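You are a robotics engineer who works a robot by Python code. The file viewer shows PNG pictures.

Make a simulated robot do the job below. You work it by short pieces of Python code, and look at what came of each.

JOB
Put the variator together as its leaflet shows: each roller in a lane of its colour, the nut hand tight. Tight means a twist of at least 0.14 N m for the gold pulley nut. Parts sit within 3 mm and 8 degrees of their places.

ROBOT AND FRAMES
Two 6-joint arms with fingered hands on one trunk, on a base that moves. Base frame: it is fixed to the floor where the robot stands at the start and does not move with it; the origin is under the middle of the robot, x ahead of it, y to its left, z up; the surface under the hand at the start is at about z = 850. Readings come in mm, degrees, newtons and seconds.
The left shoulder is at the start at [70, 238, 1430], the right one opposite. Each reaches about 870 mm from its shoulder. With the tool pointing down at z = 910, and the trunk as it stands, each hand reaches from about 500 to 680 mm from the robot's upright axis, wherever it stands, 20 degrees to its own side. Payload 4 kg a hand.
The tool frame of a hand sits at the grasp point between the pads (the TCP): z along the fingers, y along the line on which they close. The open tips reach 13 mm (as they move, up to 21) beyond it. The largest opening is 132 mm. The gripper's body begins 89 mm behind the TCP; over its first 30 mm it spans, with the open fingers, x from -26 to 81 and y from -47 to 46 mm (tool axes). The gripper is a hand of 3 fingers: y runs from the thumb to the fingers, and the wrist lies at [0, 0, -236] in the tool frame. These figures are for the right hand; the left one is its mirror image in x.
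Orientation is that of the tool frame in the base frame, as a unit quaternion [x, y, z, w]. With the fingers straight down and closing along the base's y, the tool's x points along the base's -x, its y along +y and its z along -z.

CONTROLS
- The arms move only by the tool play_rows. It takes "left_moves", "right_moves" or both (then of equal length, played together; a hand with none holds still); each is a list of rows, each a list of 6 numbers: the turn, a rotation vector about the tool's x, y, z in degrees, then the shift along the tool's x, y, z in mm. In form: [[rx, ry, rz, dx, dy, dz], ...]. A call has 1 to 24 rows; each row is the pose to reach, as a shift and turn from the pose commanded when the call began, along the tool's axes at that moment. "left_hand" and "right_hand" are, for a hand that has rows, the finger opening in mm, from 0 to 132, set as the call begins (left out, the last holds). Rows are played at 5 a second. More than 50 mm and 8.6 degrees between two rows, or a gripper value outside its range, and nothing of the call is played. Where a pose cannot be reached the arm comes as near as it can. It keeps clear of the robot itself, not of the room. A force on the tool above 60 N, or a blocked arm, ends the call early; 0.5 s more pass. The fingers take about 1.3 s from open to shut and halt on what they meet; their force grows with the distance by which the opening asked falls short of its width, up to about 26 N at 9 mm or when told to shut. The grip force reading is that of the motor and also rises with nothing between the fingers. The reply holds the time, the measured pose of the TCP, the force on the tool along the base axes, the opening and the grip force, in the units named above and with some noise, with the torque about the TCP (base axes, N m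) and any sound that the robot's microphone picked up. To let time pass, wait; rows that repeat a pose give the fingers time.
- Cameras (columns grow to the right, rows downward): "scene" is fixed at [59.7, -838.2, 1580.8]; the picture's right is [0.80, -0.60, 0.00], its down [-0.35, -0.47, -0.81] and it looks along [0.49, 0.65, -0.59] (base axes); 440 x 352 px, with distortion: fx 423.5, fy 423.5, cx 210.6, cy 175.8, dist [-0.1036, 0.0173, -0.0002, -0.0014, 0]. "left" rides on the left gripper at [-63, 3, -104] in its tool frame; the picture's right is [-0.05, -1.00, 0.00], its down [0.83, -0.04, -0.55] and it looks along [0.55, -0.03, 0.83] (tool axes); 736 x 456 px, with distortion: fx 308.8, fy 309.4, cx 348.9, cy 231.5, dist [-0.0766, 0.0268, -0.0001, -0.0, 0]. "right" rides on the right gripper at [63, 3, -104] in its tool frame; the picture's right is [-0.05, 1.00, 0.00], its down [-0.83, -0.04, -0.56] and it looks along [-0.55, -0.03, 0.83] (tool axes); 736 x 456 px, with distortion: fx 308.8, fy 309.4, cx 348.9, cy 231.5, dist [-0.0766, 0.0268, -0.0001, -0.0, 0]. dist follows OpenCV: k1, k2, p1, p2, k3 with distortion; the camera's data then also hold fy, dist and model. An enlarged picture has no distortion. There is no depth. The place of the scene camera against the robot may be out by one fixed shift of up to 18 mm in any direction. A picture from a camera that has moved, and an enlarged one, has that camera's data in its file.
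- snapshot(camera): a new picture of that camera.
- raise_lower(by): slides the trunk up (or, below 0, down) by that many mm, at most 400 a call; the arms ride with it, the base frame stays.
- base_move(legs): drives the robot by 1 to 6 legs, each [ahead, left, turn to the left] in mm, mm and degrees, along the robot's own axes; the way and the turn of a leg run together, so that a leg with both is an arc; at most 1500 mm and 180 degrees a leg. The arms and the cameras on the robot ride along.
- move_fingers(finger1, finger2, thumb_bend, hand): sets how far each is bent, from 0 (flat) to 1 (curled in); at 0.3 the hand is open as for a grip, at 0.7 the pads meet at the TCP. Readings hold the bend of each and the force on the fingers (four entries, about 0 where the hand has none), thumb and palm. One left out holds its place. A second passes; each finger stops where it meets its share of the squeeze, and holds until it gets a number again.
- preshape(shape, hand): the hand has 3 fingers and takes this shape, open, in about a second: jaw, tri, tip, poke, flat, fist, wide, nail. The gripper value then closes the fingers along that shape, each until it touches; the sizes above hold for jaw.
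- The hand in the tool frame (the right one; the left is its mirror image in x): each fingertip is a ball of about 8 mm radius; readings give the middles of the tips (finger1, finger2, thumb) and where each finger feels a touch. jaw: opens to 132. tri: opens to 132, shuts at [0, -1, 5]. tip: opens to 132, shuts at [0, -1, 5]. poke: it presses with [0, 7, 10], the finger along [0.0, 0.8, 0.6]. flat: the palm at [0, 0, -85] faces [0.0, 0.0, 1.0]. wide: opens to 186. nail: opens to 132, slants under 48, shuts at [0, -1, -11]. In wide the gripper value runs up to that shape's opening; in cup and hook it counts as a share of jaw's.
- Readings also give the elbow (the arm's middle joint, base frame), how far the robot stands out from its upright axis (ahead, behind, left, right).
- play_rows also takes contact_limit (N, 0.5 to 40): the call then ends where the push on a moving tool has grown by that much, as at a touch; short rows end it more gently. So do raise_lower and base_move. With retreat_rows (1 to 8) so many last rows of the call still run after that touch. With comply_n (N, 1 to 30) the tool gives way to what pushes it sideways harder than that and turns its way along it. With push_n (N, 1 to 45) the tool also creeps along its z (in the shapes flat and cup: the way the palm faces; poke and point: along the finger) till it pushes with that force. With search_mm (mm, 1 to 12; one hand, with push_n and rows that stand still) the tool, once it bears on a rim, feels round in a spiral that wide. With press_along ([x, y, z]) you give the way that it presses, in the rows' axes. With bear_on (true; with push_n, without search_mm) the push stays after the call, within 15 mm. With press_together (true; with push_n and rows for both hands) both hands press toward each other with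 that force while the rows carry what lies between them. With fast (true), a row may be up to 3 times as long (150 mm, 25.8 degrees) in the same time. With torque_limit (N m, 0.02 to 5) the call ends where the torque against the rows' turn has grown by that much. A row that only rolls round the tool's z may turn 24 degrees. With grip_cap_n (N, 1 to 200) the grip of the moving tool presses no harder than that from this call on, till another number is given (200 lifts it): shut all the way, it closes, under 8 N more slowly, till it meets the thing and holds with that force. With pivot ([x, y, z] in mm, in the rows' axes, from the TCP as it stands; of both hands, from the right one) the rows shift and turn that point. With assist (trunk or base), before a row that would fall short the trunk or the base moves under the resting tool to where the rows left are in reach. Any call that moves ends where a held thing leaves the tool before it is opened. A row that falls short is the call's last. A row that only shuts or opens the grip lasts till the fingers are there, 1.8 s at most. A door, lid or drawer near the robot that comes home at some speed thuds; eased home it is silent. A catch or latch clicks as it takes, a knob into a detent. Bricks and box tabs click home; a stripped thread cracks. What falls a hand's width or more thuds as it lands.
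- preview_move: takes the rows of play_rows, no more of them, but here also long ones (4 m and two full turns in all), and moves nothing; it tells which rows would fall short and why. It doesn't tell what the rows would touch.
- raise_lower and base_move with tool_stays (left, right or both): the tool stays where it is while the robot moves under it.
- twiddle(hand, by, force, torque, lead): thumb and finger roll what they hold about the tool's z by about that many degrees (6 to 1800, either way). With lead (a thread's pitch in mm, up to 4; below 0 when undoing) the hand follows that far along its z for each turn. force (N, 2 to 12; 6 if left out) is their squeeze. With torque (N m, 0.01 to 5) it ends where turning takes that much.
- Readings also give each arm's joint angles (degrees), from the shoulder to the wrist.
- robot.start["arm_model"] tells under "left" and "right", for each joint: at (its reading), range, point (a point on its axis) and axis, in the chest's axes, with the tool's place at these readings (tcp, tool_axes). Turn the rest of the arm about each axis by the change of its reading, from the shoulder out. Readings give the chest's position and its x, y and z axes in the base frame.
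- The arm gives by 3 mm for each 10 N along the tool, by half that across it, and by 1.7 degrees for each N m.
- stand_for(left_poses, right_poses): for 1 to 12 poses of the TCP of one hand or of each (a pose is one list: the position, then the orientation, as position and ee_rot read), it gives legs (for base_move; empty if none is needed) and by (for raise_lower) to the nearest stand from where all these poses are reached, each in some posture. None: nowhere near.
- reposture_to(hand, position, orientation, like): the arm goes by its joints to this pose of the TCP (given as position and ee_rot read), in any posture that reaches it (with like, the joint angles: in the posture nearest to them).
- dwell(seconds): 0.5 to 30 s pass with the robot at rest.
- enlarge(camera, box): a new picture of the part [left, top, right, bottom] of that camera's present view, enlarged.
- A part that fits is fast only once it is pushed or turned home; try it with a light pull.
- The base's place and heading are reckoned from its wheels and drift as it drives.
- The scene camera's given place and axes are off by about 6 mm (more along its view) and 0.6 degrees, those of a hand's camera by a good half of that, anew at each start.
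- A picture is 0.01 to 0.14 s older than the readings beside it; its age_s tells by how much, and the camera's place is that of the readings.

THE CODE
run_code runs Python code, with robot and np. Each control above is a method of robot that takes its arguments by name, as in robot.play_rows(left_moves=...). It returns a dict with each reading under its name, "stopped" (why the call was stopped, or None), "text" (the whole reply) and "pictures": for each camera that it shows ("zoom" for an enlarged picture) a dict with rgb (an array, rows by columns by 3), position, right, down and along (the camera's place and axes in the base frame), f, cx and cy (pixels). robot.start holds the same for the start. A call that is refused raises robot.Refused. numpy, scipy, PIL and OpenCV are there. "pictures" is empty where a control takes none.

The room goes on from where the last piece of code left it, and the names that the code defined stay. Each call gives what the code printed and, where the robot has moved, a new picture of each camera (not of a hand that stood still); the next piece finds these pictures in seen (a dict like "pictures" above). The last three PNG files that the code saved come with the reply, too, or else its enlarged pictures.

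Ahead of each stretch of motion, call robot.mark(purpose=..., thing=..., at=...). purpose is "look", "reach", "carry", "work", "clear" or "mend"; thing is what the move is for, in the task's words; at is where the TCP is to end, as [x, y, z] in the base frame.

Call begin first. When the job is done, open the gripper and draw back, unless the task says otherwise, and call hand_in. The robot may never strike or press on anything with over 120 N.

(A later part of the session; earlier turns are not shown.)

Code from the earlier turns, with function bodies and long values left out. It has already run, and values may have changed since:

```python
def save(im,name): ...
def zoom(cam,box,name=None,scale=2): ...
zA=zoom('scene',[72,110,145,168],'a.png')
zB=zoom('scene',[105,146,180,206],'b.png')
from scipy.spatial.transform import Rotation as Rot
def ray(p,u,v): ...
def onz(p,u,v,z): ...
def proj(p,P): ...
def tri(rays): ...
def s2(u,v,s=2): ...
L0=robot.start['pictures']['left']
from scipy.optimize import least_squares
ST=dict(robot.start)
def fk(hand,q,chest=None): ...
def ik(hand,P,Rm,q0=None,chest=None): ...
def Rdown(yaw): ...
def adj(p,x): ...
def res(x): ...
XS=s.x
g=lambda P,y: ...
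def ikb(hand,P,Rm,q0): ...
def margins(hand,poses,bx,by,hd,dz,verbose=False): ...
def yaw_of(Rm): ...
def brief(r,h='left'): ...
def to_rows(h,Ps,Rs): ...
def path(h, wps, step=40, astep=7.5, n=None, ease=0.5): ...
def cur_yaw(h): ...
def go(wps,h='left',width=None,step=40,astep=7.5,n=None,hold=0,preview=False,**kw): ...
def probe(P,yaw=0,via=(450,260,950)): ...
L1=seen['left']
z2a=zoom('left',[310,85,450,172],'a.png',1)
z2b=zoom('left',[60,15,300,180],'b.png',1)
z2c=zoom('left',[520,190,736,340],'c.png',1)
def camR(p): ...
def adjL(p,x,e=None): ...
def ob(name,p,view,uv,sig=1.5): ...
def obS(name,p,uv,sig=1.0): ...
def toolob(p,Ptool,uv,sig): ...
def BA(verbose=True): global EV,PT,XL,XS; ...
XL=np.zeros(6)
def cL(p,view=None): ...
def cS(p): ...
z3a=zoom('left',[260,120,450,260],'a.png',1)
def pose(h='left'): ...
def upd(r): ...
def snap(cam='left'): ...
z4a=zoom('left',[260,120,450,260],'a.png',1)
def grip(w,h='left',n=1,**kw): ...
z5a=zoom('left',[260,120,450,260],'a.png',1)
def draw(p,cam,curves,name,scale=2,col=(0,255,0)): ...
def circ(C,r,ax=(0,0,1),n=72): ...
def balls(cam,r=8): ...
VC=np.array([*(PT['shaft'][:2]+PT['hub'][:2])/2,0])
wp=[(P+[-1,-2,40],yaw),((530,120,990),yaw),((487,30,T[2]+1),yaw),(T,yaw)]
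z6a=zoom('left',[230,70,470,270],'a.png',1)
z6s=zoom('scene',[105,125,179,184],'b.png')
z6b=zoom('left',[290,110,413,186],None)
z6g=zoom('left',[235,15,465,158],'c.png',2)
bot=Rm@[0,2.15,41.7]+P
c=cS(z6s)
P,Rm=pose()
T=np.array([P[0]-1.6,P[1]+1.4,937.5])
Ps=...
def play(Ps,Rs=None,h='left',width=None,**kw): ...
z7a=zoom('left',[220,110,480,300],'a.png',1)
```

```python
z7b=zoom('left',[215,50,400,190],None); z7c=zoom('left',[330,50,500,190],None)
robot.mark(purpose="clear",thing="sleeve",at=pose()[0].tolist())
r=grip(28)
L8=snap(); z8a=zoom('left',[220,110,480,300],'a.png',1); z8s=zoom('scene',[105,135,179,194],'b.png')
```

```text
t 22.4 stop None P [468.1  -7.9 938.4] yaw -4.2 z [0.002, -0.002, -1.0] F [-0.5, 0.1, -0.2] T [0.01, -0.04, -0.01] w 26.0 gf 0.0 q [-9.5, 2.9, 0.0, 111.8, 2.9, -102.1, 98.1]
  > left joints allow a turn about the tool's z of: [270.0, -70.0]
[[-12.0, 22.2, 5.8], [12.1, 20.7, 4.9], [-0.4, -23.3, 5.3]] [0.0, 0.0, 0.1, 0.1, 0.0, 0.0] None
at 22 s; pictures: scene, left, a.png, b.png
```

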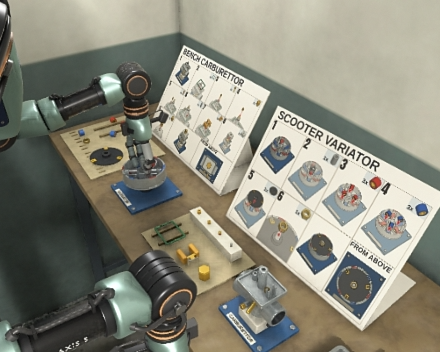

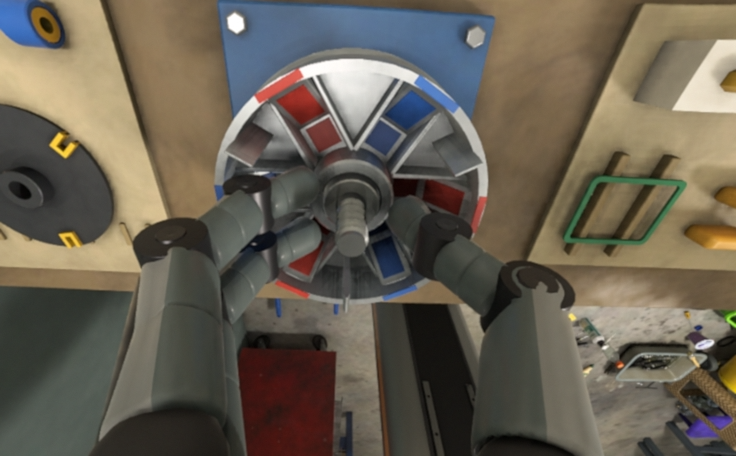

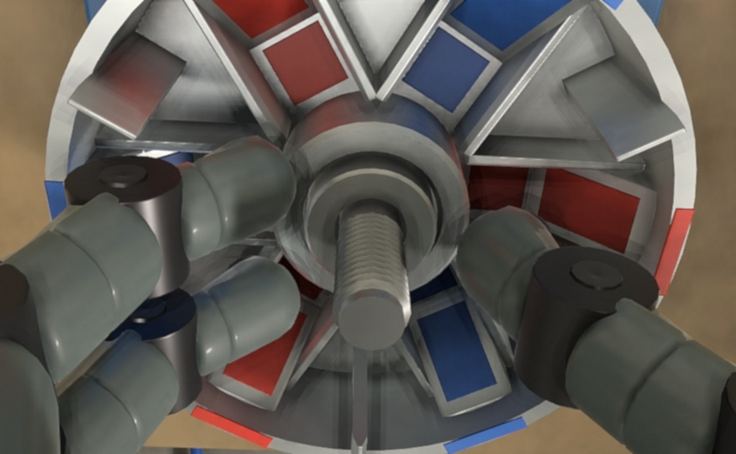

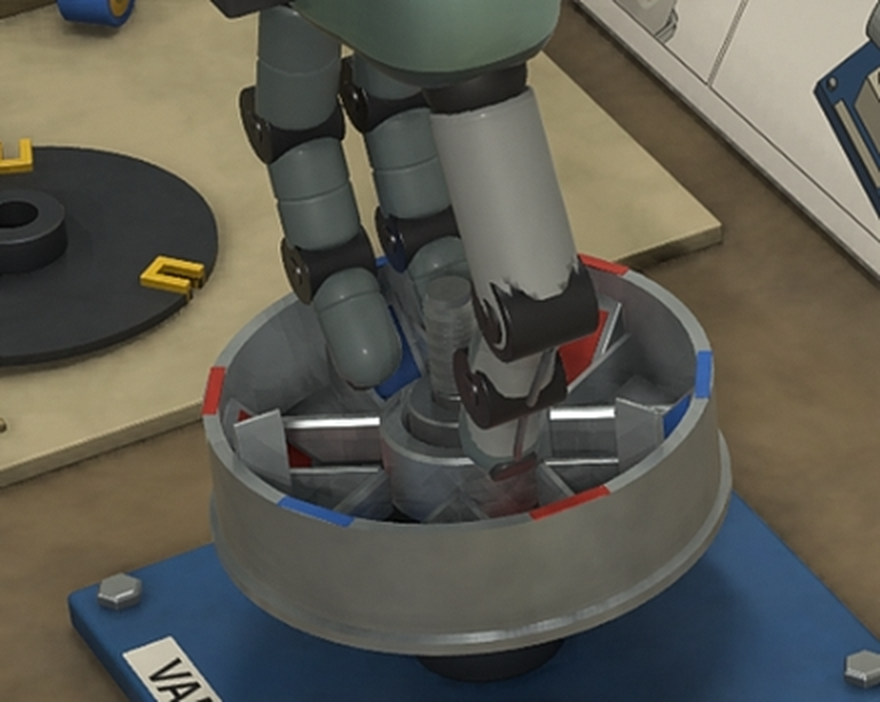

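```python
# model features: name -> initial (r,t,z); obs: (feature, lane angle offset, sign of t, picture, view, uv)
F0=dict(fi=(20,6,903),fo=(33,6,903),ri=(36,6,905),ro=(48,6,920),mo=(56,8,931),mi=(53,8,931),wi=(17,9.5,914),wo=(50,9.5,914),ribo=(53,0,940),ribi=(42,0,940),ribb=(42,0,903),shaft=(0,0,955.5))
MO=[]
def mo(f,a,sg,p,v,uv,s=1): MO.append((f,a,sg,p,v,np.array(s2(*uv,s)) if s>1 else np.array(uv,float)))
for f,a,sg,uv in [('fo',0,1,(524,587)),('fo',0,-1,(624,531)),('fi',0,-1,(680,639)),('fi',0,1,(583,693)),('ro',0,1,(409,443)),('ro',0,-1,(524,377)),('ri',0,-1,(607,504)),('ri',0,1,(505,563)),('mo',0,1,(329,417)),('mo',0,-1,(507,305)),('mi',0,-1,(525,341)),('mi',0,1,(347,450)),
  ('fo',-60,1,(847,544)),('fo',-60,-1,(940,609)),('fi',-60,-1,(875,707)),('fi',-60,1,(783,643)),('ro',-60,1,(967,400)),('ro',-60,-1,(1071,480)),('ri',-60,-1,(961,586)),('ri',-60,1,(865,518)),('mo',-60,1,(991,332)),('mo',-60,-1,(1156,463)),('mi',-60,-1,(1136,491)),('mi',-60,1,(970,365)),
  ('wi',0,-1,(726,669)),('wi',-60,1,(740,670)),('wi',60,-1,(549,771)),('wo',60,-1,(221,757)),('wi',-120,1,(903,788)),('wo',-120,1,(1226,802)),('ribo',30,1,(207,650)),('ribi',30,1,(315,712)),('ribb',30,1,(383,609)),('ribo',-90,1,(1252,697)),('ribi',-90,1,(1143,754)),('ribb',-90,1,(1077,647))]:
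    mo(f,a,sg,z6g,'6',uv,2)
for f,a,sg,uv in [('fo',0,1,(262,52)),('fo',0,-1,(316,23)),('fi',0,-1,(346,77)),('fi',0,1,(293,105)),('fo',-60,1,(441,27)),('fo',-60,-1,(489,63)),('fi',-60,-1,(451,113)),('fi',-60,1,(403,76)),('ribo',30,1,(69,103)),('ribi',30,1,(135,138)),('ribb',30,1,(185,62)),('ribo',-90,1,(683,129)),('ribi',-90,1,(618,160)),('ribb',-90,1,(563,83)),('wi',-120,1,(470,160)),('wo',-120,1,(645,168)),('ro',-120,1,(641,199)),('ro',-120,-1,(625,252)),('ri',-120,-1,(538,215)),('mi',-120,1,(676,209)),('mo',-120,1,(693,209)),('mo',-120,-1,(672,296)),('mi',-120,-1,(656,295)),('shaft',0,1,(370,319)),('ro',120,1,(270,396)),('ro',180,-1,(447,401)),('ro',180,1,(496,383)),('mo',120,1,(268,447)),('mo',120,-1,(191,414)),('mo',180,1,(526,427))]:
    mo(f,a,sg,z8a,'8',uv)
for f,a,sg,uv in [('ro',60,1,(516,656)),('ro',60,-1,(589,634)),('ro',0,1,(846,625)),('ro',0,-1,(913,646)),('ri',0,1,(806,748)),('wo',0,-1,(946,680)),('wo',60,1,(497,697)),('ribi',150,1,(417,791)),('ribo',150,1,(353,813)),('ribi',-90,1,(925,775)),('ribo',-90,1,(981,794)),('mo',120,1,(307,796)),('mo',120,-1,(316,727)),('mo',-60,-1,(1063,772)),('mo',-60,1,(1066,703)),('mo',0,-1,(942,579)),('mo',60,1,(476,598)),('mo',180,1,(525,967)),('mo',240,-1,(800,957)),('mo',240,1,(915,916))]:
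    mo(f,a,sg,z6s,'S',uv,3)
mo('shaft',0,1,zB,'S',(442,154),2); mo('shaft',0,1,z2c,'2',(499,368))
for f,a,sg,uv in [('ro',-120,1,(577,265)),('ro',-120,-1,(540,296)),('mo',0,1,(388,127)),('mo',0,-1,(484,100)),('ribo',-90,1,(707,252)),('ro',180,1,(387,377)),('ro',180,-1,(340,387)),('ro',-60,1,(597,120)),('ro',-60,-1,(612,146))]: mo(f,a,sg,z2c,'2',uv)
fn=list(F0); vs=['2','6','8']
def lanept(C,th,f,sg=1):
    a=np.radians(th); return np.array([C[0]+f[0]*np.cos(a)-sg*f[1]*np.sin(a),C[1]+f[0]*np.sin(a)+sg*f[1]*np.cos(a),f[2]])
def mres(x):
    F={n:x[3+3*i:6+3*i] for i,n in enumerate(fn)}; k=3+3*len(fn); ev={v:x[k+6*i:k+6*i+6] for i,v in enumerate(vs)}; ds=x[-3:]; r=[]
    for f,a,sg,p,v,uv in MO:
        cam=adj(p,XS+np.r_[ds,0,0,0]) if v=='S' else adjL(p,XL,ev[v])
        r+=list((proj(cam,lanept(x[:2],x[2]+a,F[f],sg))[0]-uv)/(0.7 if v=='S' else 1.5))
    for v in vs: r+=list(ev[v][:3]/0.7)+list(ev[v][3:]/0.15)
    r+=list(ds/0.7)+list(F['shaft'][:2]*100)+[F[n][1]*100 for n in ('ribo','ribi','ribb')]
    return np.array(r)
x0=np.r_[470.5,-6.5,26,np.ravel([F0[n] for n in fn]),np.zeros(6*len(vs)+3)]
s=least_squares(mres,x0,loss='soft_l1'); x=s.x; VC=x[:2].copy(); TH0=x[2]; FF={n:x[3+3*i:6+3*i] for i,n in enumerate(fn)}
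print(VC,TH0); [print(n,FF[n]) for n in fn]; print(np.round(x[3+3*len(fn):],2).tolist())
r_=mres(x)[:2*len(MO)].reshape(-1,2); print([(m[0],m[1],m[2],m[4],np.round(e,1).tolist()) for m,e in zip(MO,r_) if np.abs(e).max()>2.5], np.median(np.abs(r_)))
EV8=x[3+3*len(fn)+12:3+3*len(fn)+18]
c=adjL(z8a,XL,EV8); print('sleeve top',[ (z,onz(c,371,168,z)-[*VC,0],onz(c,437,218,z)-[*VC,0]) for z in (924,926,928)])
```

```text
[469.7  -6.8] 25.835491137465375
fi [ 20.9   5.9 904.6]
fo [ 32.7   5.8 905.5]
ri [ 35.8   5.8 906.7]
ro [ 50.    5.9 920.8]
mo [ 55.5   9.  930.4]
mi [ 52.6   8.9 930.8]
wi [ 18.3   9.8 915.2]
wo [ 52.1   9.4 914. ]
ribo [ 52.4   0.  939.4]
ribi [ 42.3  -0.  939.4]
ribb [ 42.6  -0.  900.9]
shaft [  0.   -0.  955.3]
[-0.24, 0.16, -0.15, 0.04, 0.16, 0.07, 0.47, -0.3, 0.35, -0.05, 0.06, 0.05, 0.43, -0.06, 0.07, -0.03, 0.01, -0.11, -0.81, 0.19, -0.25]
[('mo', -120, -1, '8', [-4.9, -0.6]), ('mi', -120, -1, '8', [-3.8, 0.2]), ('shaft', 0, 1, '8', [0.5, 2.7]), ('mo', 180, 1, 'S', [-2.6, -1.0]), ('ro', -60, 1, '2', [-4.1, -0.3])] 0.3949397599161368
sleeve top [(924, array([ 11.1,  -0.4, 924. ]), array([  0.9, -12.4, 924. ])), (926, array([ 12. ,  -0.4, 926. ]), array([  1.9, -12.2, 926. ])), (928, array([ 12.9,  -0.4, 928. ]), array([  3., -12., 928.]))]
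at 22 s; pictures: none, as the robot has not moved
```

```python
from scipy import ndimage as ndi
def cmask(rgb,col):
    f=ndi.gaussian_filter(rgb.astype(float),(0.6,0.6,0)); R_,G_,B_=f[...,0],f[...,1],f[...,2]
    if col=='red': return (R_>1.9*G_)&(R_>1.9*B_)&(R_>45)
    return (B_>1.35*R_)&(B_>1.15*G_)&(B_>40)
def cylpts(C,az,R_,L_,el=0,ch=0.7):
    a=np.array([np.cos(np.radians(az))*np.cos(np.radians(el)),np.sin(np.radians(az))*np.cos(np.radians(el)),np.sin(np.radians(el))]); C=np.array(C,float)
    return [circ(C+s*a*(L_/2-ch),R_,a) for s in (-1,1)]+[circ(C+s*a*L_/2,R_-ch,a) for s in (-1,1)]
PH=np.radians(np.arange(0,360,10)); DIRS=np.stack([np.cos(PH),np.sin(PH)],1)
def support(p,cam,C,col,rad=15):
    m=cmask(p['rgb'],col); uv=proj(cam,C)[0]; rp=rad*cam['f']/((np.array(C)-cam['position'])@cam['along'])*1.25
    V,U=np.mgrid[:m.shape[0],:m.shape[1]]; m=m&((U-uv[0])**2+(V-uv[1])**2<rp**2); m=ndi.binary_opening(m,iterations=1)
    lab,n=ndi.label(m)
    if n==0: return None
    m=lab==(1+np.argmax(ndi.sum(m,lab,range(1,n+1)))); pts=np.stack([U[m],V[m]],1)
    return (pts@DIRS.T).max(0)+0.4
def fitroller(views,C0,az0,col,R_=10,L_=16,free=False,z=None):
    H=[(cam,support(p,cam,C0,col),cam['f']/((np.array(C0)-cam['position'])@cam['along'])) for p,cam in views]
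    def f(x):
        C=[x[0],x[1],x[3] if z is None else z]; pts=np.vstack(cylpts(C,x[2],x[4] if free else R_,x[5] if free else L_)); r=[]
        for cam,h,sc in H:
            if h is not None: r+=list(((proj(cam,pts)@DIRS.T).max(0)-h)/sc)
        return np.r_[r,(x[3]-C0[2])*0.05,(x[4]-R_)*.01,(x[5]-L_)*.01]
    s=least_squares(f,[C0[0],C0[1],az0,C0[2],R_,L_],loss='cauchy',f_scale=0.3)
    return s.x,float(np.median(np.abs(s.fun)))
RO=dict(red1=((570,393,865.5),85),red2=((583,342,865.5),60),red3=((586,282,865.5),60),blue1=((447,379,865.5),30),blue2=((528,308,865.5),140),blue3=((545,155,865.5),80))
for n,(C,az) in RO.items():
    v=[(zA,cS(zA))]
    if n in('red1','red2','red3','blue2'): v.append((z2b,cL(z2b,'2')))
    if n=='blue3': v.append((z2a,cL(z2a,'2')))
    x,e=fitroller(v,C,az,n[:-1],free=len(v)>1,z=None if len(v)>1 else 865.5); print(n,x,round(e,2)); RO[n]=((x[0],x[1],x[3]),x[2])
c=cL(z2b,'2'); draw(z2b,c,sum([cylpts(C,az,10,16)[2:] for C,az in RO.values()],[]),'a.png')
c=cS(zA); draw(zA,c,sum([cylpts(C,az,10,16)[2:] for C,az in RO.values()],[]),'b.png',3)
c=cL(z2b,'2'); print('bars',[onz(c,u,v,863.4) for u,v in [(125,22),(160,24),(250,452),(277,452),(355,54),(390,56),(420,420),(445,420)]])
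```

```text
red1 [570.2 389.5  86.1 866.1   9.7  15.3] 0.09
red2 [583.7 340.1  58.1 866.    9.9  15.1] 0.09
red3 [586.1 278.1  58.1 865.8   9.8  14.8] 0.13
blue1 [448.  377.8  -9.  865.5  10.   16. ] 0.34
blue2 [528.4 307.  129.5 865.6   9.8  15.4] 0.07
blue3 [543.2 149.6  84.3 866.1   9.7  14.6] 0.2
bars [array([613. , 375.3, 863.4]), array([613. , 367.2, 863.4]), array([503.5, 384.4, 863.4]), array([503.9, 376. , 863.4]), array([609.3, 323. , 863.4]), array([609.3, 314.7, 863.4]), array([516.8, 329. , 863.4]), array([517.2, 321.4, 863.4])]
at 22 s; pictures: a.png, b.png
```

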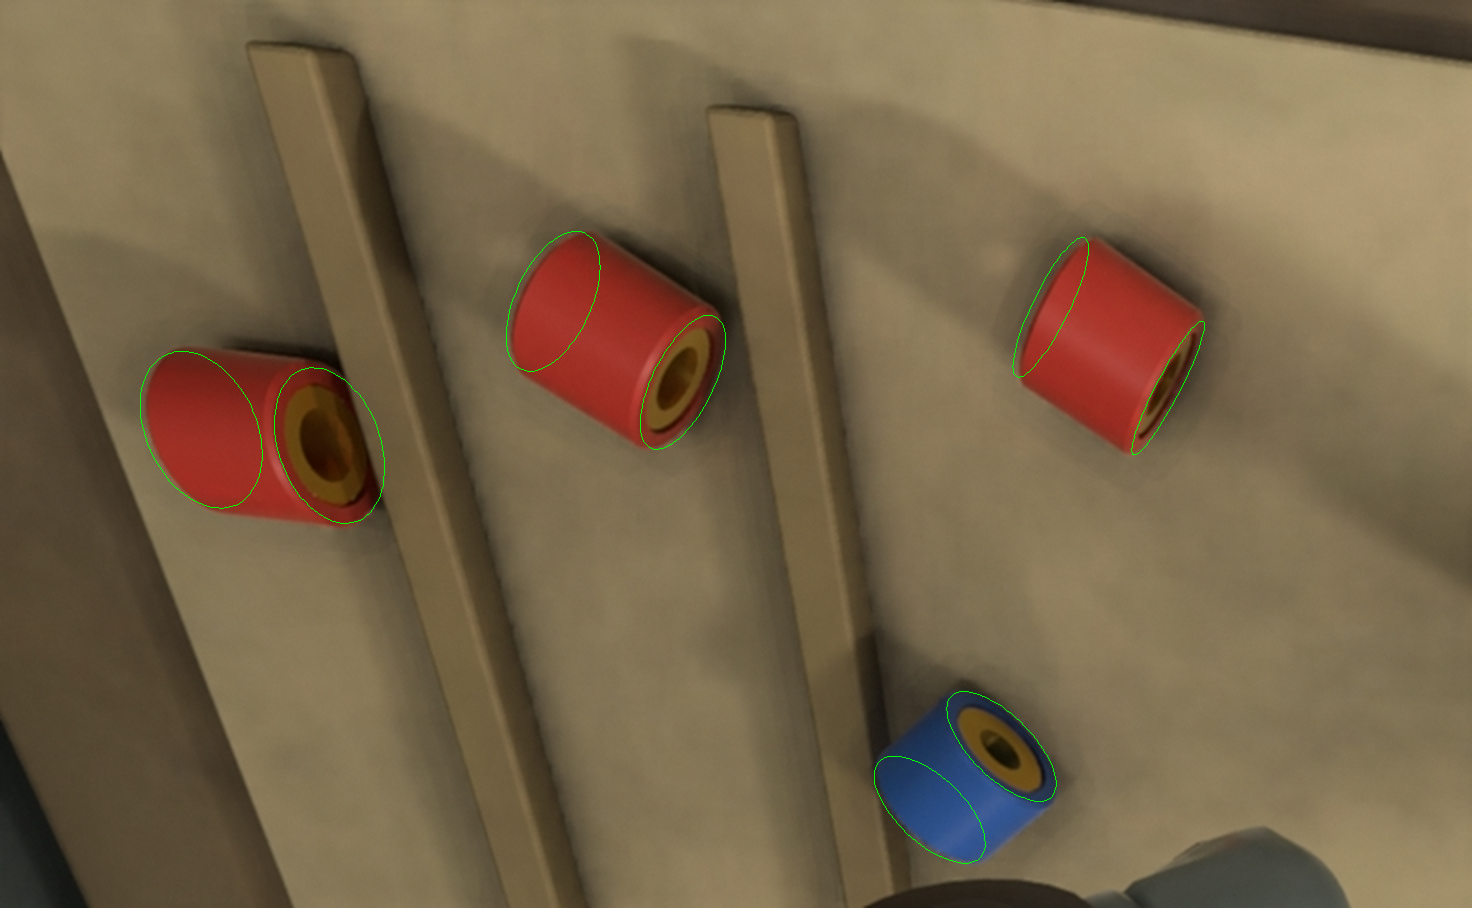

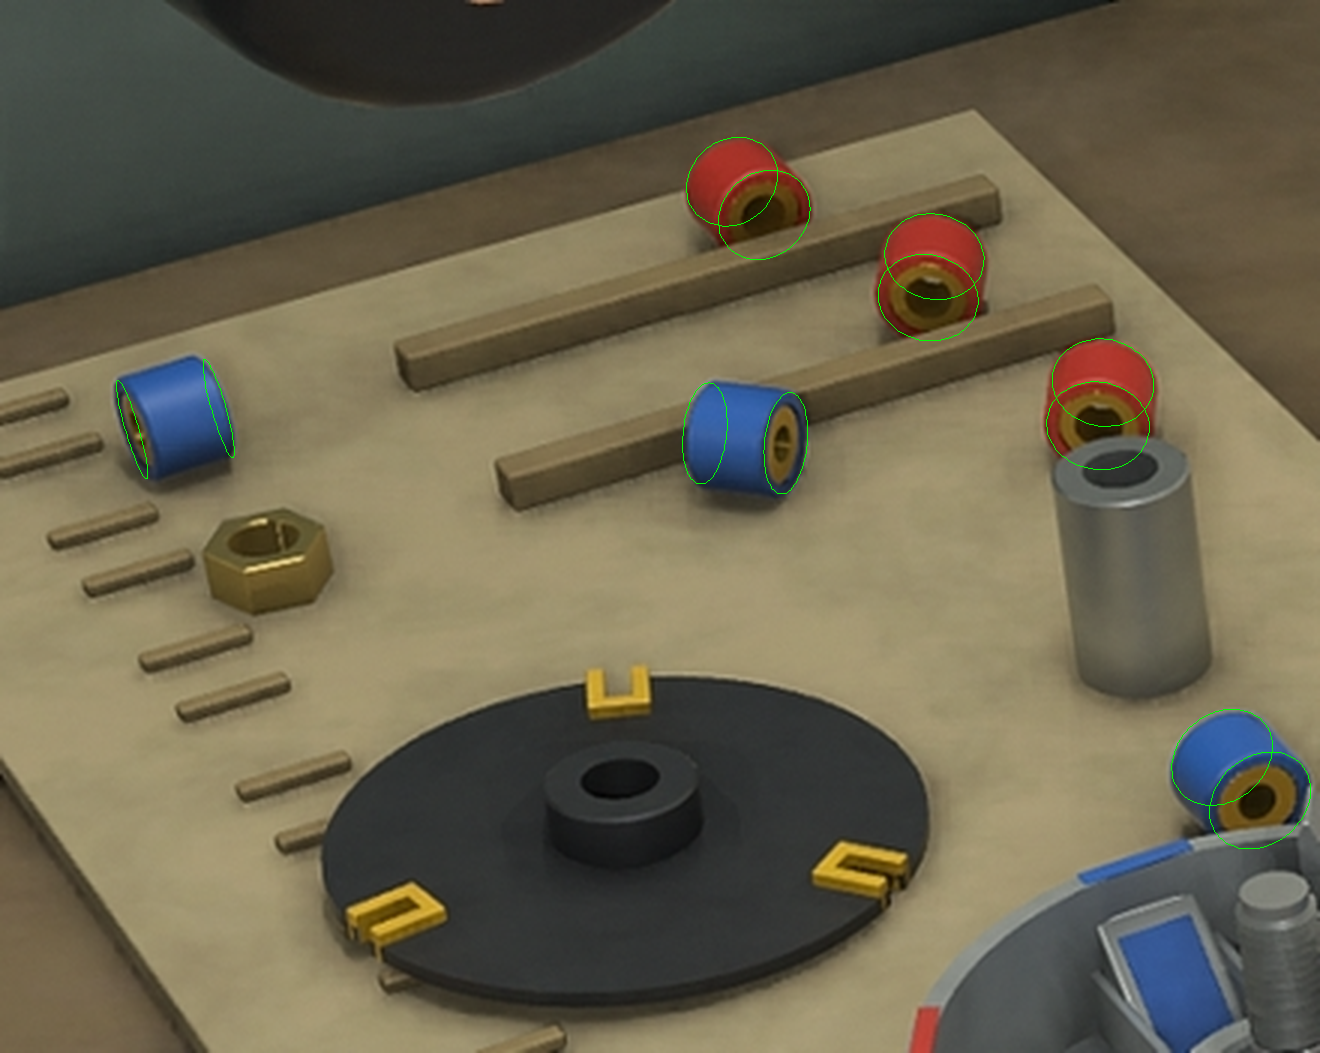

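```python
P,Rm=pose(); T=np.array([480,22,985.])
robot.mark(purpose="clear",thing="sleeve",at=T.tolist())
r=go([([469.5,-8.5,970],-4),(T,-7)],step=22)
robot.mark(purpose="reach",thing="red roller",at=[586,278,876])
r=upd(robot.preshape(shape="tip",hand="left")); brief(r); print(ST['left_fingertips'],ST['left_bend'])
L9=snap(); z9a=zoom('left',[260,50,530,260],'a.png',2); z9s=zoom('scene',[90,110,190,190],'b.png')
```

```text
t 23.9 stop None P [481.   21.  985.6] yaw -6.8 z [-0.002, 0.006, -1.0] F [-0.1, -0.3, -0.5] T [0.01, 0.0, -0.03] w 26.0 gf 0.1 q [-6.5, 11.5, 0.0, 117.2, 11.9, -110.3, 100.1]
  > left joints allow a turn about the tool's z of: [270.0, -70.0]
t 24.8 stop None P [480.9  20.8 985.6] yaw -6.8 z [-0.004, 0.006, -1.0] F [0.1, 1.0, 0.3] T [0.0, 0.01, 0.01] w 122.9 gf 0.0 q [-6.5, 11.4, 0.0, 117.2, 11.8, -110.3, 100.0]
[[-11.4, 72.2, 6.2], [12.2, 71.4, 5.6], [-0.6, -71.8, 3.8]] [0.31, 0.31, 0.33]
at 25 s; pictures: scene, left, a.png, b.png
```

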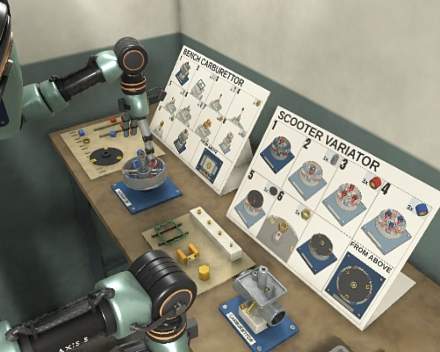

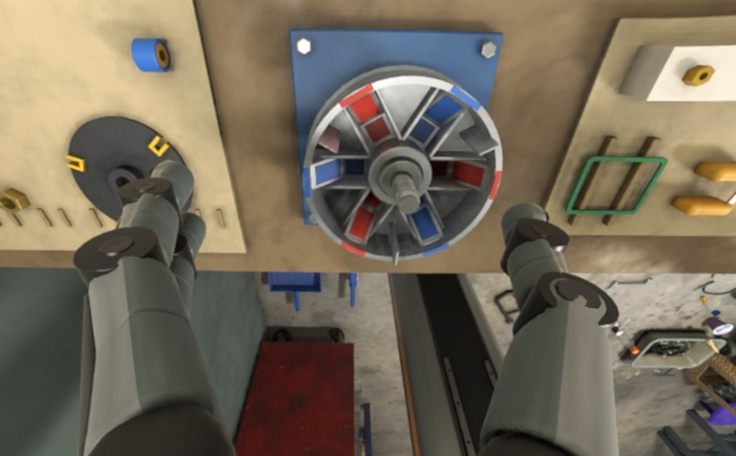

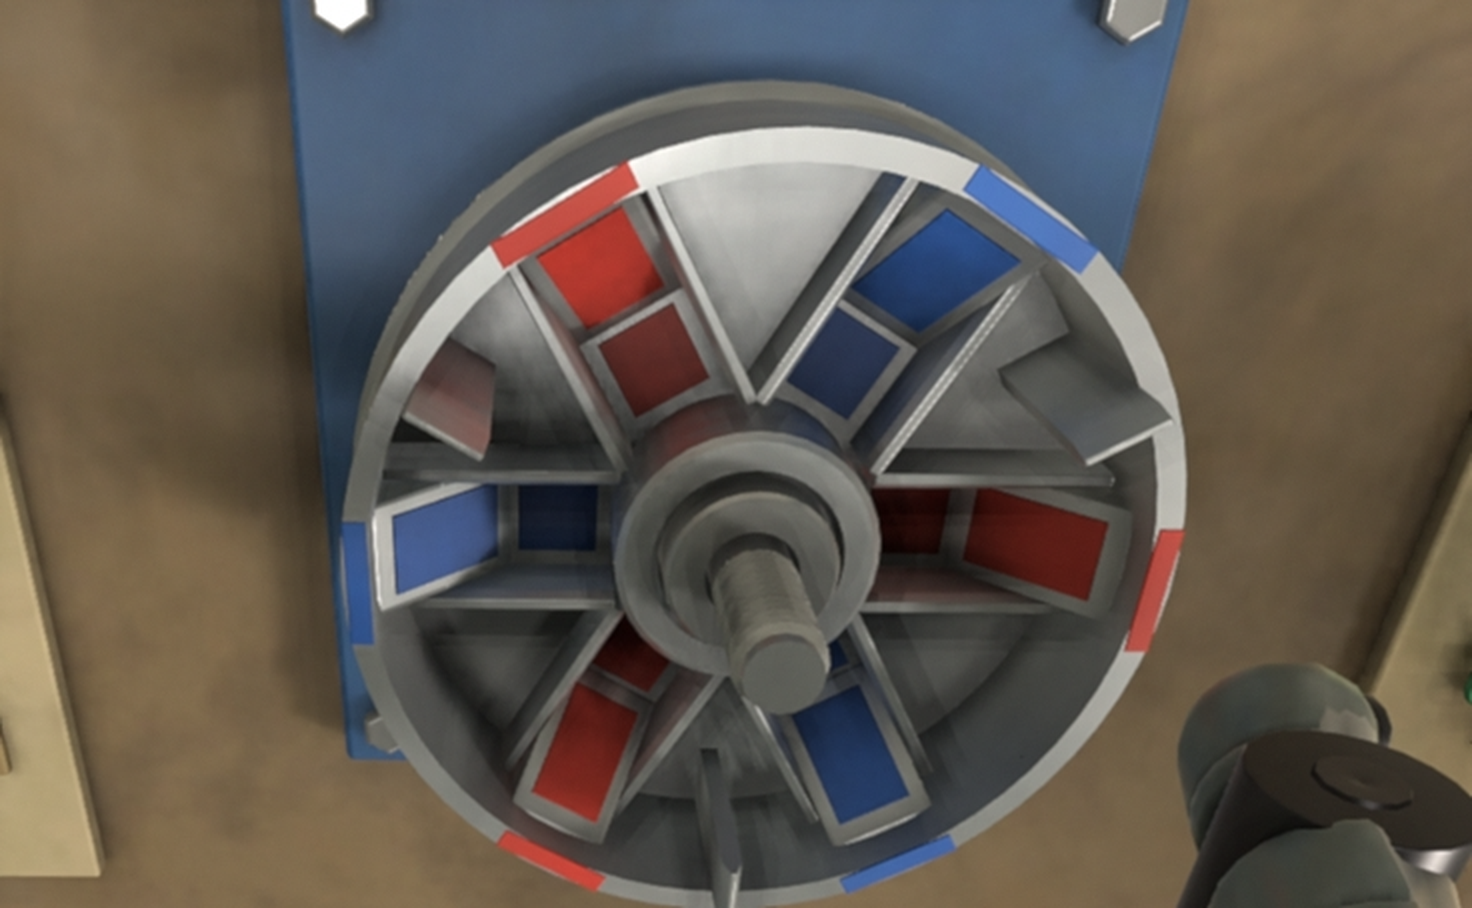

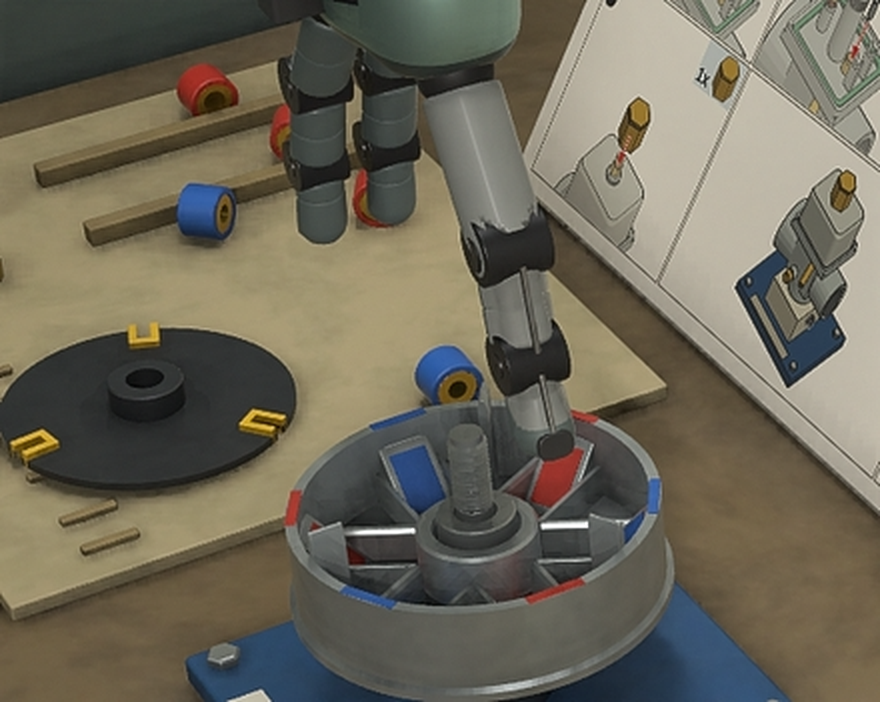

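```python
C,az=RO['red3']; yaw=az-90; T=np.array([C[0],C[1],900.])
wp=[((520,140,972),-16),((572,255,930),yaw),(T,yaw)]
robot.mark(purpose="reach",thing="red roller",at=[C[0],C[1],876])
r=go(wp,width=30,step=38); print(ST['left_fingertips'],ST['left_bend'])
LA=snap(); zAa=zoom('left',[260,120,450,260],'a.png',1); zAs=zoom('scene',[100,95,174,154],'b.png')
```

```text
t 27.3 stop None P [585.8 279.1 899.2] yaw -31.8 z [0.004, -0.001, -1.0] F [0.6, -0.3, -1.0] T [0.01, -0.04, -0.01] w 29.3 gf 0.0 q [7.7, 40.9, 0.0, 64.8, 41.6, -78.2, 52.8]
  > left joints allow a turn about the tool's z of: [220.0, -120.0]
[[-11.4, 21.9, 4.6], [11.9, 23.1, 4.7], [-0.3, -24.0, 4.2]] [0.61, 0.61, 0.61]
at 27 s; pictures: scene, left, a.png, b.png
```

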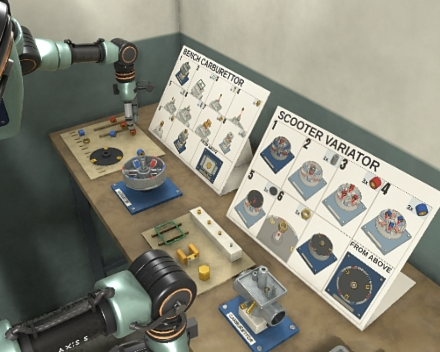

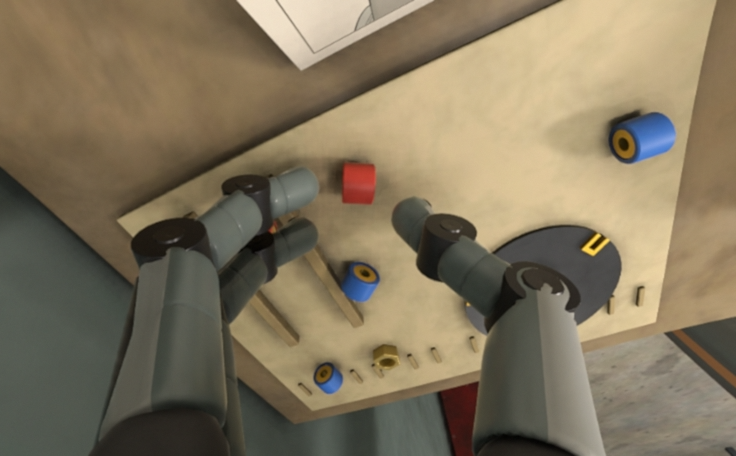

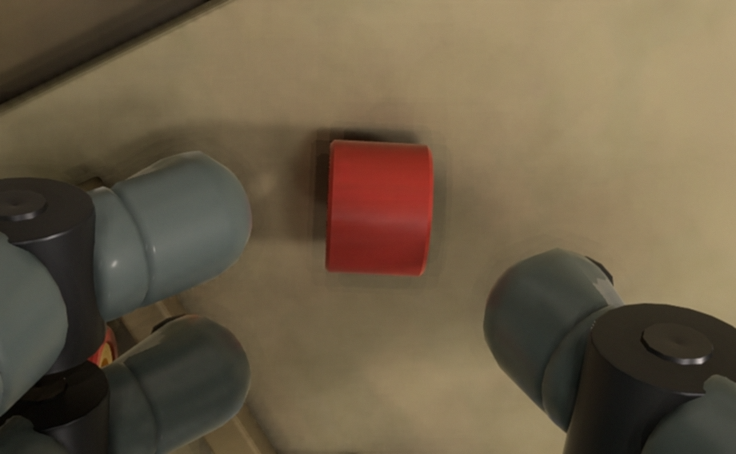

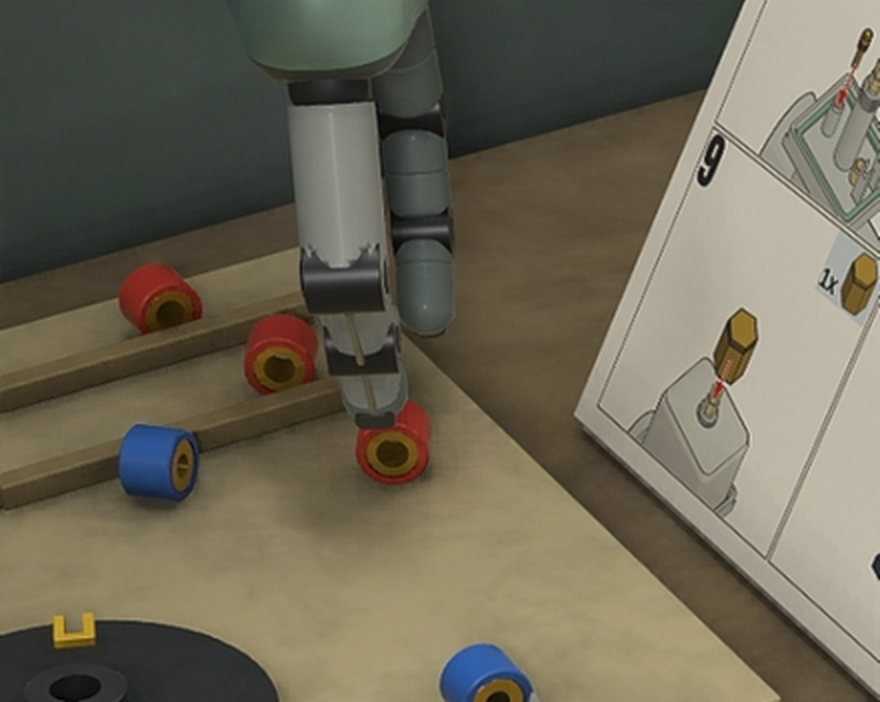

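```python
P,Rm=pose(); c=cL(zAa)
CAMT=dict(position=Rm.T@(c['position']-P),right=Rm.T@c['right'],down=Rm.T@c['down'],along=Rm.T@c['along']); print(CAMT)
def tcam(p): q=dict(p); q.update(CAMT); return q
def onx(p,u,v,x):
    o,d=ray(tcam(p),u,v); return o+d*(x-o[0])/d[0]
for nm,p,f1,th,f1e,the in [('w14',z5a,(78,203),(606,337),(157,210),(521,335)),('w29',zAa,(20,206),(676,344),(95,212),(591,338))]:
    for xx in (8,10):
        print(nm,xx,'finger knuckle',onx(p,*f1,-12-xx),'edge',onx(p,*f1e,-12-xx),'thumb knuckle',onx(p,*th,-xx-1),'edge',onx(p,*the,-xx-1))
print('pip',onx(LA,170,233,-22),onx(LA,541,280,-12))
print('nail',onx(zAa,600,266,-5),onx(z5a,528,262,-5))
zAb=zoom('scene',[118,108,150,134],'a.png'); zAc=zoom('left',[370,180,494,256],'b.png',1)
c=cS(zAb); draw(zAb,c,balls(c),'a.png',2)
```

```text
{'position': array([ -62.8,    4.1, -106.1]), 'right': array([-0.1, -1. ,  0. ]), 'down': array([ 0.8, -0. , -0.6]), 'along': array([ 0.6, -0. ,  0.8])}
w14 8 finger knuckle [-20.   29.1 -14.5] edge [-20.   21.1 -15.3] thumb knuckle [ -9.  -25.8 -17.8] edge [ -9.  -16.7 -18.2]
w14 10 finger knuckle [-22.   28.  -18.8] edge [-22.   20.3 -19.5] thumb knuckle [-11.  -24.7 -21.1] edge [-11.  -15.9 -21.4]
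w29 8 finger knuckle [-20.   34.6 -15.9] edge [-20.   27.  -16.4] thumb knuckle [ -9.  -33.  -18.6] edge [ -9.  -24.1 -18.1]
w29 10 finger knuckle [-22.   33.1 -20.1] edge [-22.   26.  -20.6] thumb knuckle [-11.  -31.6 -21.8] edge [-11.  -23.1 -21.4]
pip [-22.   43.5 -48.3] [-12.  -48.3 -48.1]
nail [ -5.  -31.    6.1] [ -5.  -21.8   6.3]
at 27 s; pictures: b.png, a.png
```

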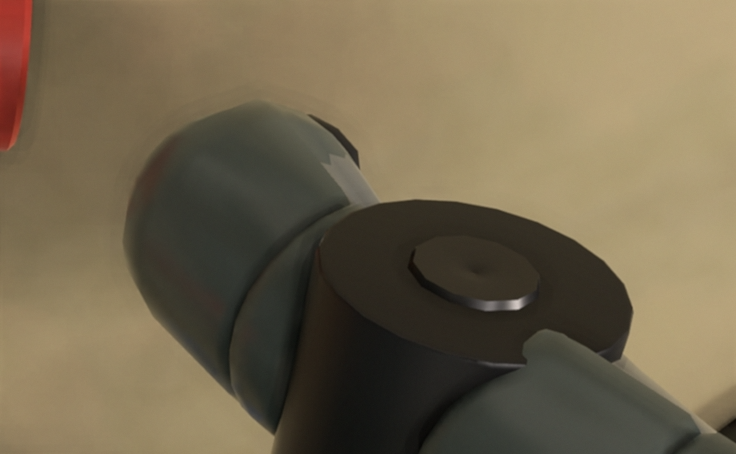

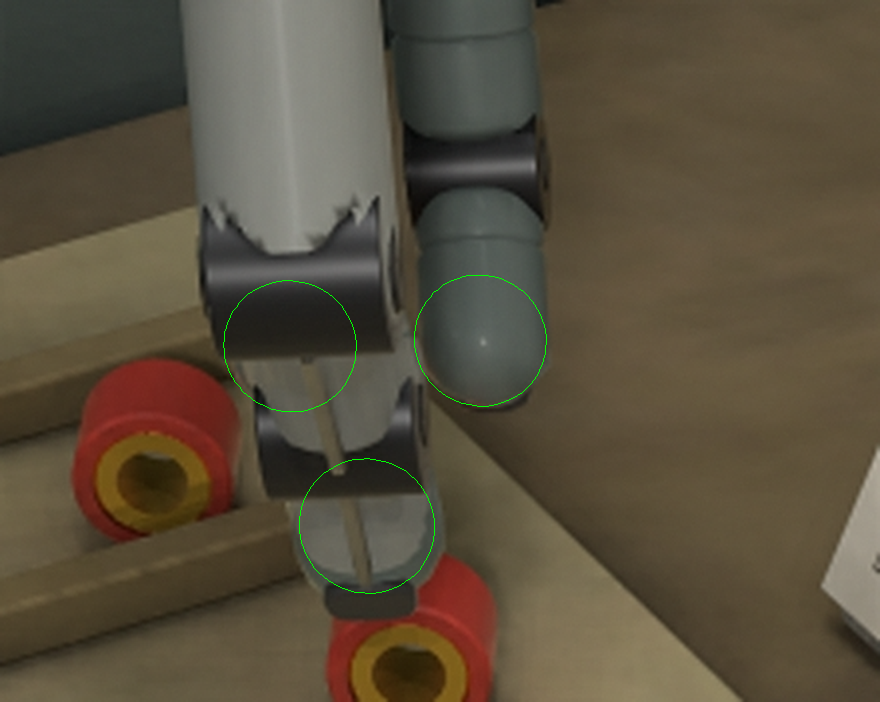

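```python
def Rt(yaw,tx=0,ty=0): return Rdown(yaw)@Rot.from_euler('XY',[tx,ty],degrees=True).as_matrix()
def sd_box2(a,b): # distance from two signed distances
    return np.hypot(np.maximum(a,0),np.maximum(b,0))+np.minimum(np.maximum(a,b),0)
def drum_sd(Q,neigh):
    # Q in lane frame (r,t,z) with the rib on the +t side
    rr=np.hypot(Q[:,0],Q[:,1]); z=Q[:,2]; D={}
    D['hub']=sd_box2(rr-17.8,z-922); D['sleeve']=sd_box2(rr-12,z-926.5); D['shaft']=sd_box2(rr-6,z-955.5); D['rim']=sd_box2(np.abs(rr-54.2)-1.7,z-930.6)
    def loc(a): a=np.radians(a); return Q[:,0]*np.cos(a)+Q[:,1]*np.sin(a),-Q[:,0]*np.sin(a)+Q[:,1]*np.cos(a)
    r,t=loc(30); D['rib']=sd_box2(sd_box2(np.abs(r-47.5)-5.2,np.abs(t)-1),z-939.4)
    D['wall']=sd_box2(np.abs(np.abs(Q[:,1])-9.7)-.8,z-915)
    if neigh:
        D['nb']=np.minimum(*[sd_box2(np.hypot(loc(a)[0]-28.5,z-915)-10,np.abs(loc(a)[1])-7.5) for a in (60,-60)])
    return D
def hand_spheres(yf,yt):
    S_=[]
    for x in (-12,12):
        for s in np.linspace(0,1,8): S_.append((x,yf+13*s,5-21*s,7.7+0.8*s))
        for dx in (-3.5,0,3.5): S_.append((x+dx,yf+2,14,1.3))
    for s in np.linspace(0,1,8): S_.append((0,-yt-10*s,4.5-24.5*s,8.7+1.2*s))
    for dx in (-4,0,4): S_.append((dx,-yt-2.5,14,1.3))
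    return np.array(S_)
def clear(rc,zc,dyaw,tx,ty,h,neigh,op=2.5):
    # fingers on -t: tool y=-t; lane frame angle 0 -> yaw -180
    Rm=Rdown(-180+dyaw)@Rot.from_euler('YX',[ty,tx],degrees=True).as_matrix(); out={}
    for o in (0,op):
        S_=hand_spheres(13.6+o,13.6+o); Q=(S_[:,:3]-[0,1.4,4.7+h])@Rm.T+[rc,0,zc]
        for k,v in drum_sd(Q,neigh).items(): out[k]=min(out.get(k,99),float((v-S_[:,3]).min()))
    return out
for neigh in (0,1):
  for rc,zc,dy,ty in [(28,924,0,0),(28,924,3,0),(28,926,2,0),(29,922,3,0),(28,924,3,5),(28,924,3,-5),(28,927,3,0)]:
    print(neigh,rc,zc,dy,ty,{k:round(v,1) for k,v in clear(rc,zc,dy,-7,ty,5.7,neigh).items()})
x,e=fitroller([(zAa,cL(zAa)),(zAs,cS(zAs))],RO['red3'][0],58,'red',9.85,15,z=866); print(x,e)
x,e=fitroller([(zAa,cL(zAa))],RO['red3'][0],58,'red',9.85,15,z=866); print(x,e)
```

```text
0 28 924 0 0 {'hub': 0.1, 'sleeve': 1.1, 'shaft': 6.0, 'rim': 2.5, 'rib': -1.0, 'wall': 5.3}
0 28 924 3 0 {'hub': 1.2, 'sleeve': 1.9, 'shaft': 6.8, 'rim': 2.0, 'rib': 0.1, 'wall': 5.3}
0 28 926 2 0 {'hub': 1.7, 'sleeve': 2.7, 'shaft': 6.5, 'rim': 2.5, 'rib': -0.3, 'wall': 6.9}
0 29 922 3 0 {'hub': 0.0, 'sleeve': 1.9, 'shaft': 7.7, 'rim': 0.6, 'rib': -1.0, 'wall': 3.4}
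0 28 924 3 5 {'hub': 0.4, 'sleeve': 1.0, 'shaft': 6.4, 'rim': 2.7, 'rib': 1.1, 'wall': 5.3}
0 28 924 3 -5 {'hub': 1.6, 'sleeve': 2.8, 'shaft': 7.3, 'rim': 0.9, 'rib': -1.3, 'wall': 5.3}
0 28 927 3 0 {'hub': 2.7, 'sleeve': 3.6, 'shaft': 6.8, 'rim': 2.6, 'rib': 0.2, 'wall': 7.5}
1 28 924 0 0 {'hub': 0.1, 'sleeve': 1.1, 'shaft': 6.0, 'rim': 2.5, 'rib': -1.0, 'wall': 5.3, 'nb': -1.9}
1 28 924 3 0 {'hub': 1.2, 'sleeve': 1.9, 'shaft': 6.8, 'rim': 2.0, 'rib': 0.1, 'wall': 5.3, 'nb': -2.4}
1 28 926 2 0 {'hub': 1.7, 'sleeve': 2.7, 'shaft': 6.5, 'rim': 2.5, 'rib': -0.3, 'wall': 6.9, 'nb': -0.5}
1 29 922 3 0 {'hub': 0.0, 'sleeve': 1.9, 'shaft': 7.7, 'rim': 0.6, 'rib': -1.0, 'wall': 3.4, 'nb': -3.3}
1 28 924 3 5 {'hub': 0.4, 'sleeve': 1.0, 'shaft': 6.4, 'rim': 2.7, 'rib': 1.1, 'wall': 5.3, 'nb': -2.8}
1 28 924 3 -5 {'hub': 1.6, 'sleeve': 2.8, 'shaft': 7.3, 'rim': 0.9, 'rib': -1.3, 'wall': 5.3, 'nb': -1.5}
1 28 927 3 0 {'hub': 2.7, 'sleeve': 3.6, 'shaft': 6.8, 'rim': 2.6, 'rib': 0.2, 'wall': 7.5, 'nb': 0.2}
[585.  276.3  59.7 865.8   9.8  15. ] 0.6073878107143483
[583.3 276.7  58.7 865.8   9.8  15. ] 0.10412270801358121
at 27 s; pictures: none, as the robot has not moved
```

```python
for i in range(3):
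    r=robot.snapshot(camera='left'); print(r['text'][:300].replace('\n',' | '), [k for k in r if k not in('text',)], r['pictures']['left']['position'], r['pictures']['left']['age_s'])
r=robot.snapshot(camera='left'); print(r['pictures']['left']['right'].tolist(),r['pictures']['left']['along'].tolist())
Lst=robot.start['pictures']['left']; P0=np.array(robot.start['left_position']); R0_=Rot.from_quat(robot.start['left_ee_rot']).as_matrix()
print((R0_.T@(Lst['position']-P0)).tolist(),np.round(R0_.T@camR(Lst),4).tolist())
Rst=robot.start['pictures']['right']; P0=np.array(robot.start['right_position']); R0_=Rot.from_quat(robot.start['right_ee_rot']).as_matrix()
print((R0_.T@(Rst['position']-P0)).tolist(),np.round(R0_.T@camR(Rst),4).tolist())
print(zAa['position'],LA['position'],seen['left']['position'])
```

```text
taken ['stopped', 'taken', 'pictures'] [ 638.5  248.8 1004.2] 0.017
taken ['stopped', 'taken', 'pictures'] [ 638.5  248.8 1004.2] 0.017
taken ['stopped', 'taken', 'pictures'] [ 638.5  248.8 1004.2] 0.017
[-0.483, -0.8756, -0.0004] [-0.4814, 0.2659, -0.8352]
[-63.188271423457145, 0.8882714234571761, -105.9285765428469] [[-0.0522, 0.8312, 0.5535], [-0.9986, -0.0443, -0.0277], [0.0015, -0.5542, 0.8324]]
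[62.60968098063803, 2.8903190193619634, -104.78098063803873] [[-0.0507, -0.8308, -0.5542], [0.9987, -0.0435, -0.026], [-0.0025, -0.5548, 0.832]]
[ 638.5  248.8 1004.2] [ 638.5  248.8 1004.2] [ 638.5  248.8 1004.2]
at 27 s; pictures: none, as the robot has not moved
```

```python
MR=np.array([[-0.0508,0.8308,0.5542],[-0.9987,-0.0438,-0.0268],[0.002,-0.5548,0.832]]); U_,_,V_=np.linalg.svd(MR); MR=U_@V_; MP=np.array([-63.,3,-104.3])
def tcp_of(p):
    Rm=camR(p)@MR.T; return np.array(p['position'])-Rm@MP,Rm
for nm,p,rep in [('L0',L0,(236.3,298.5,985.3)),('L1',L1,(353.3,63.3,1015.6)),('2',z2a,(549.3,204.9,984.7)),('3',z3a,(555.4,205.1,907.2)),('4',z4a,(563.7,215.5,917.3)),('5',z5a,(563.9,215.6,897.7)),('6',z6a,(471.7,-9.8,1000.2)),('7',z7a,(470.1,-8.7,938.5)),('8',z8a,(468.1,-7.9,938.4)),('9',z9a,(480.9,20.8,985.6)),('A',zAa,(585.8,279.1,899.2))]:
    P,Rm=tcp_of(p); print(nm,P,P-rep,round(yaw_of(Rm),2),np.round(Rm[:2,2],4).tolist())
```

```text
L0 [236.6 296.3 986.9] [ 0.3 -2.2  1.6] 0.07 [-0.0013, -0.0025]
L1 [ 354.    62.5 1014.2] [ 0.7 -0.8 -1.4] -11.31 [-0.0023, -0.0016]
2 [549.3 205.4 985.3] [0.  0.5 0.6] -0.12 [-0.0024, 0.0019]
3 [555.5 203.9 906.4] [ 0.1 -1.2 -0.8] -3.89 [0.0121, 0.0108]
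4 [564.4 214.5 916.8] [ 0.7 -1.  -0.5] -3.67 [-0.0024, -0.01]
5 [563.6 215.  896.1] [-0.3 -0.6 -1.6] -3.8 [-0.0008, -0.0022]
6 [ 470.7   -9.3 1000. ] [-1.   0.5 -0.2] -4.42 [0.0019, -0.003]
7 [469.2  -9.4 938.6] [-0.9 -0.7  0.1] -4.29 [0.0025, -0.003]
8 [468.3  -8.  936.9] [ 0.2 -0.1 -1.5] -4.29 [0.002, -0.0012]
9 [481.5  19.5 985.1] [ 0.6 -1.3 -0.5] -6.54 [-0.0033, 0.0043]
A [583.8 279.  899.5] [-2.  -0.1  0.3] -31.81 [0.0043, -0.0042]
at 27 s; pictures: none, as the robot has not moved
```

```python
def edge_pts(p,uv,nrm,k=8,sm=1.0,sign=0):
    f=ndi.gaussian_filter(p['rgb'].astype(float),(sm,sm,0)); ts=np.arange(-k,k+.01,.25); out=[]
    for q,n in zip(uv,nrm):
        xy=q+ts[:,None]*n; prof=np.stack([ndi.map_coordinates(f[...,c],[xy[:,1],xy[:,0]],order=1,mode='nearest') for c in range(3)],1)
        g=np.gradient(prof,axis=0); g=np.linalg.norm(g,axis=1) if sign==0 else sign*g.sum(1); out.append(xy[np.argmax(g)])
    return np.array(out)
def arc(c,r,a0,a1,n=14):
    a=np.radians(np.linspace(a0,a1,n)); N=np.stack([np.cos(a),np.sin(a)],1); return np.array(c)+r*N,N
FE=[]
for p,w,items in [(z4a,46.2,[(0,(117,214),63,-50,55),(1,(133,371),59,-55,55),(2,(611,322),67,130,235)]),(zAa,29.5,[(0,(188,215),63,-50,55),(1,(192,373),59,-55,55),(2,(551,320),67,130,235)])]:
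    for i,c_,r_,a0,a1 in items:
        uv,N=arc(c_,r_,a0,a1); E=edge_pts(p,uv,N,8,sign=1); tip=np.array([[-12,8+w/2,4.8],[12,8+w/2,4.8],[0,-9-w/2,4.2]][i]); FE.append((p,i,tip,E))
def toolcam(p,x):
    q=dict(p); C=MR@Rot.from_rotvec(np.radians(x[3:6])).as_matrix(); q['position']=MP+MR@x[:3]; q['right'],q['down'],q['along']=C.T; return q
def f(x):
    r=[]
    for p,i,tip,E in FE:
        c=toolcam(p,np.r_[x[:3],XL[3:]])
        for u,v in E:
            o,d=ray(c,u,v); r.append(np.linalg.norm(np.cross(tip-o,d))-x[3+(i==2)])
    return np.r_[r,x[:3]*0.03]
s=least_squares(f,[0,0,0,7.7,8.7],loss='soft_l1',f_scale=.2); print(np.round(s.x,2).tolist(),np.round(s.fun.reshape(-1)[:-3].reshape(6,-1).mean(1),2).tolist(),np.std(s.fun),MP+MR@s.x[:3], 'BA',np.round(XL,2).tolist())
XT=np.r_[s.x[:3],XL[3:]]
def tc(p): return toolcam(p,XT)
o,d=ray(tc(z5a),342,324); print('sleeve top in tool',[o+d*(z-o[2])/d[2] for z in (0,1.4)])
```

```text
[-2.36, -0.85, -4.25, 7.38, 8.6] [-0.34, 0.25, 0.17, 0.49, -0.17, -0.09] 0.3854554733606064 [ -65.9    5.5 -107.4] BA [-1.84, -0.7, -2.11, 0.07, -0.11, -0.05]
sleeve top in tool [array([-0.4,  3.3,  0. ]), array([0.4, 3.3, 1.4])]
at 27 s; pictures: none, as the robot has not moved
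```

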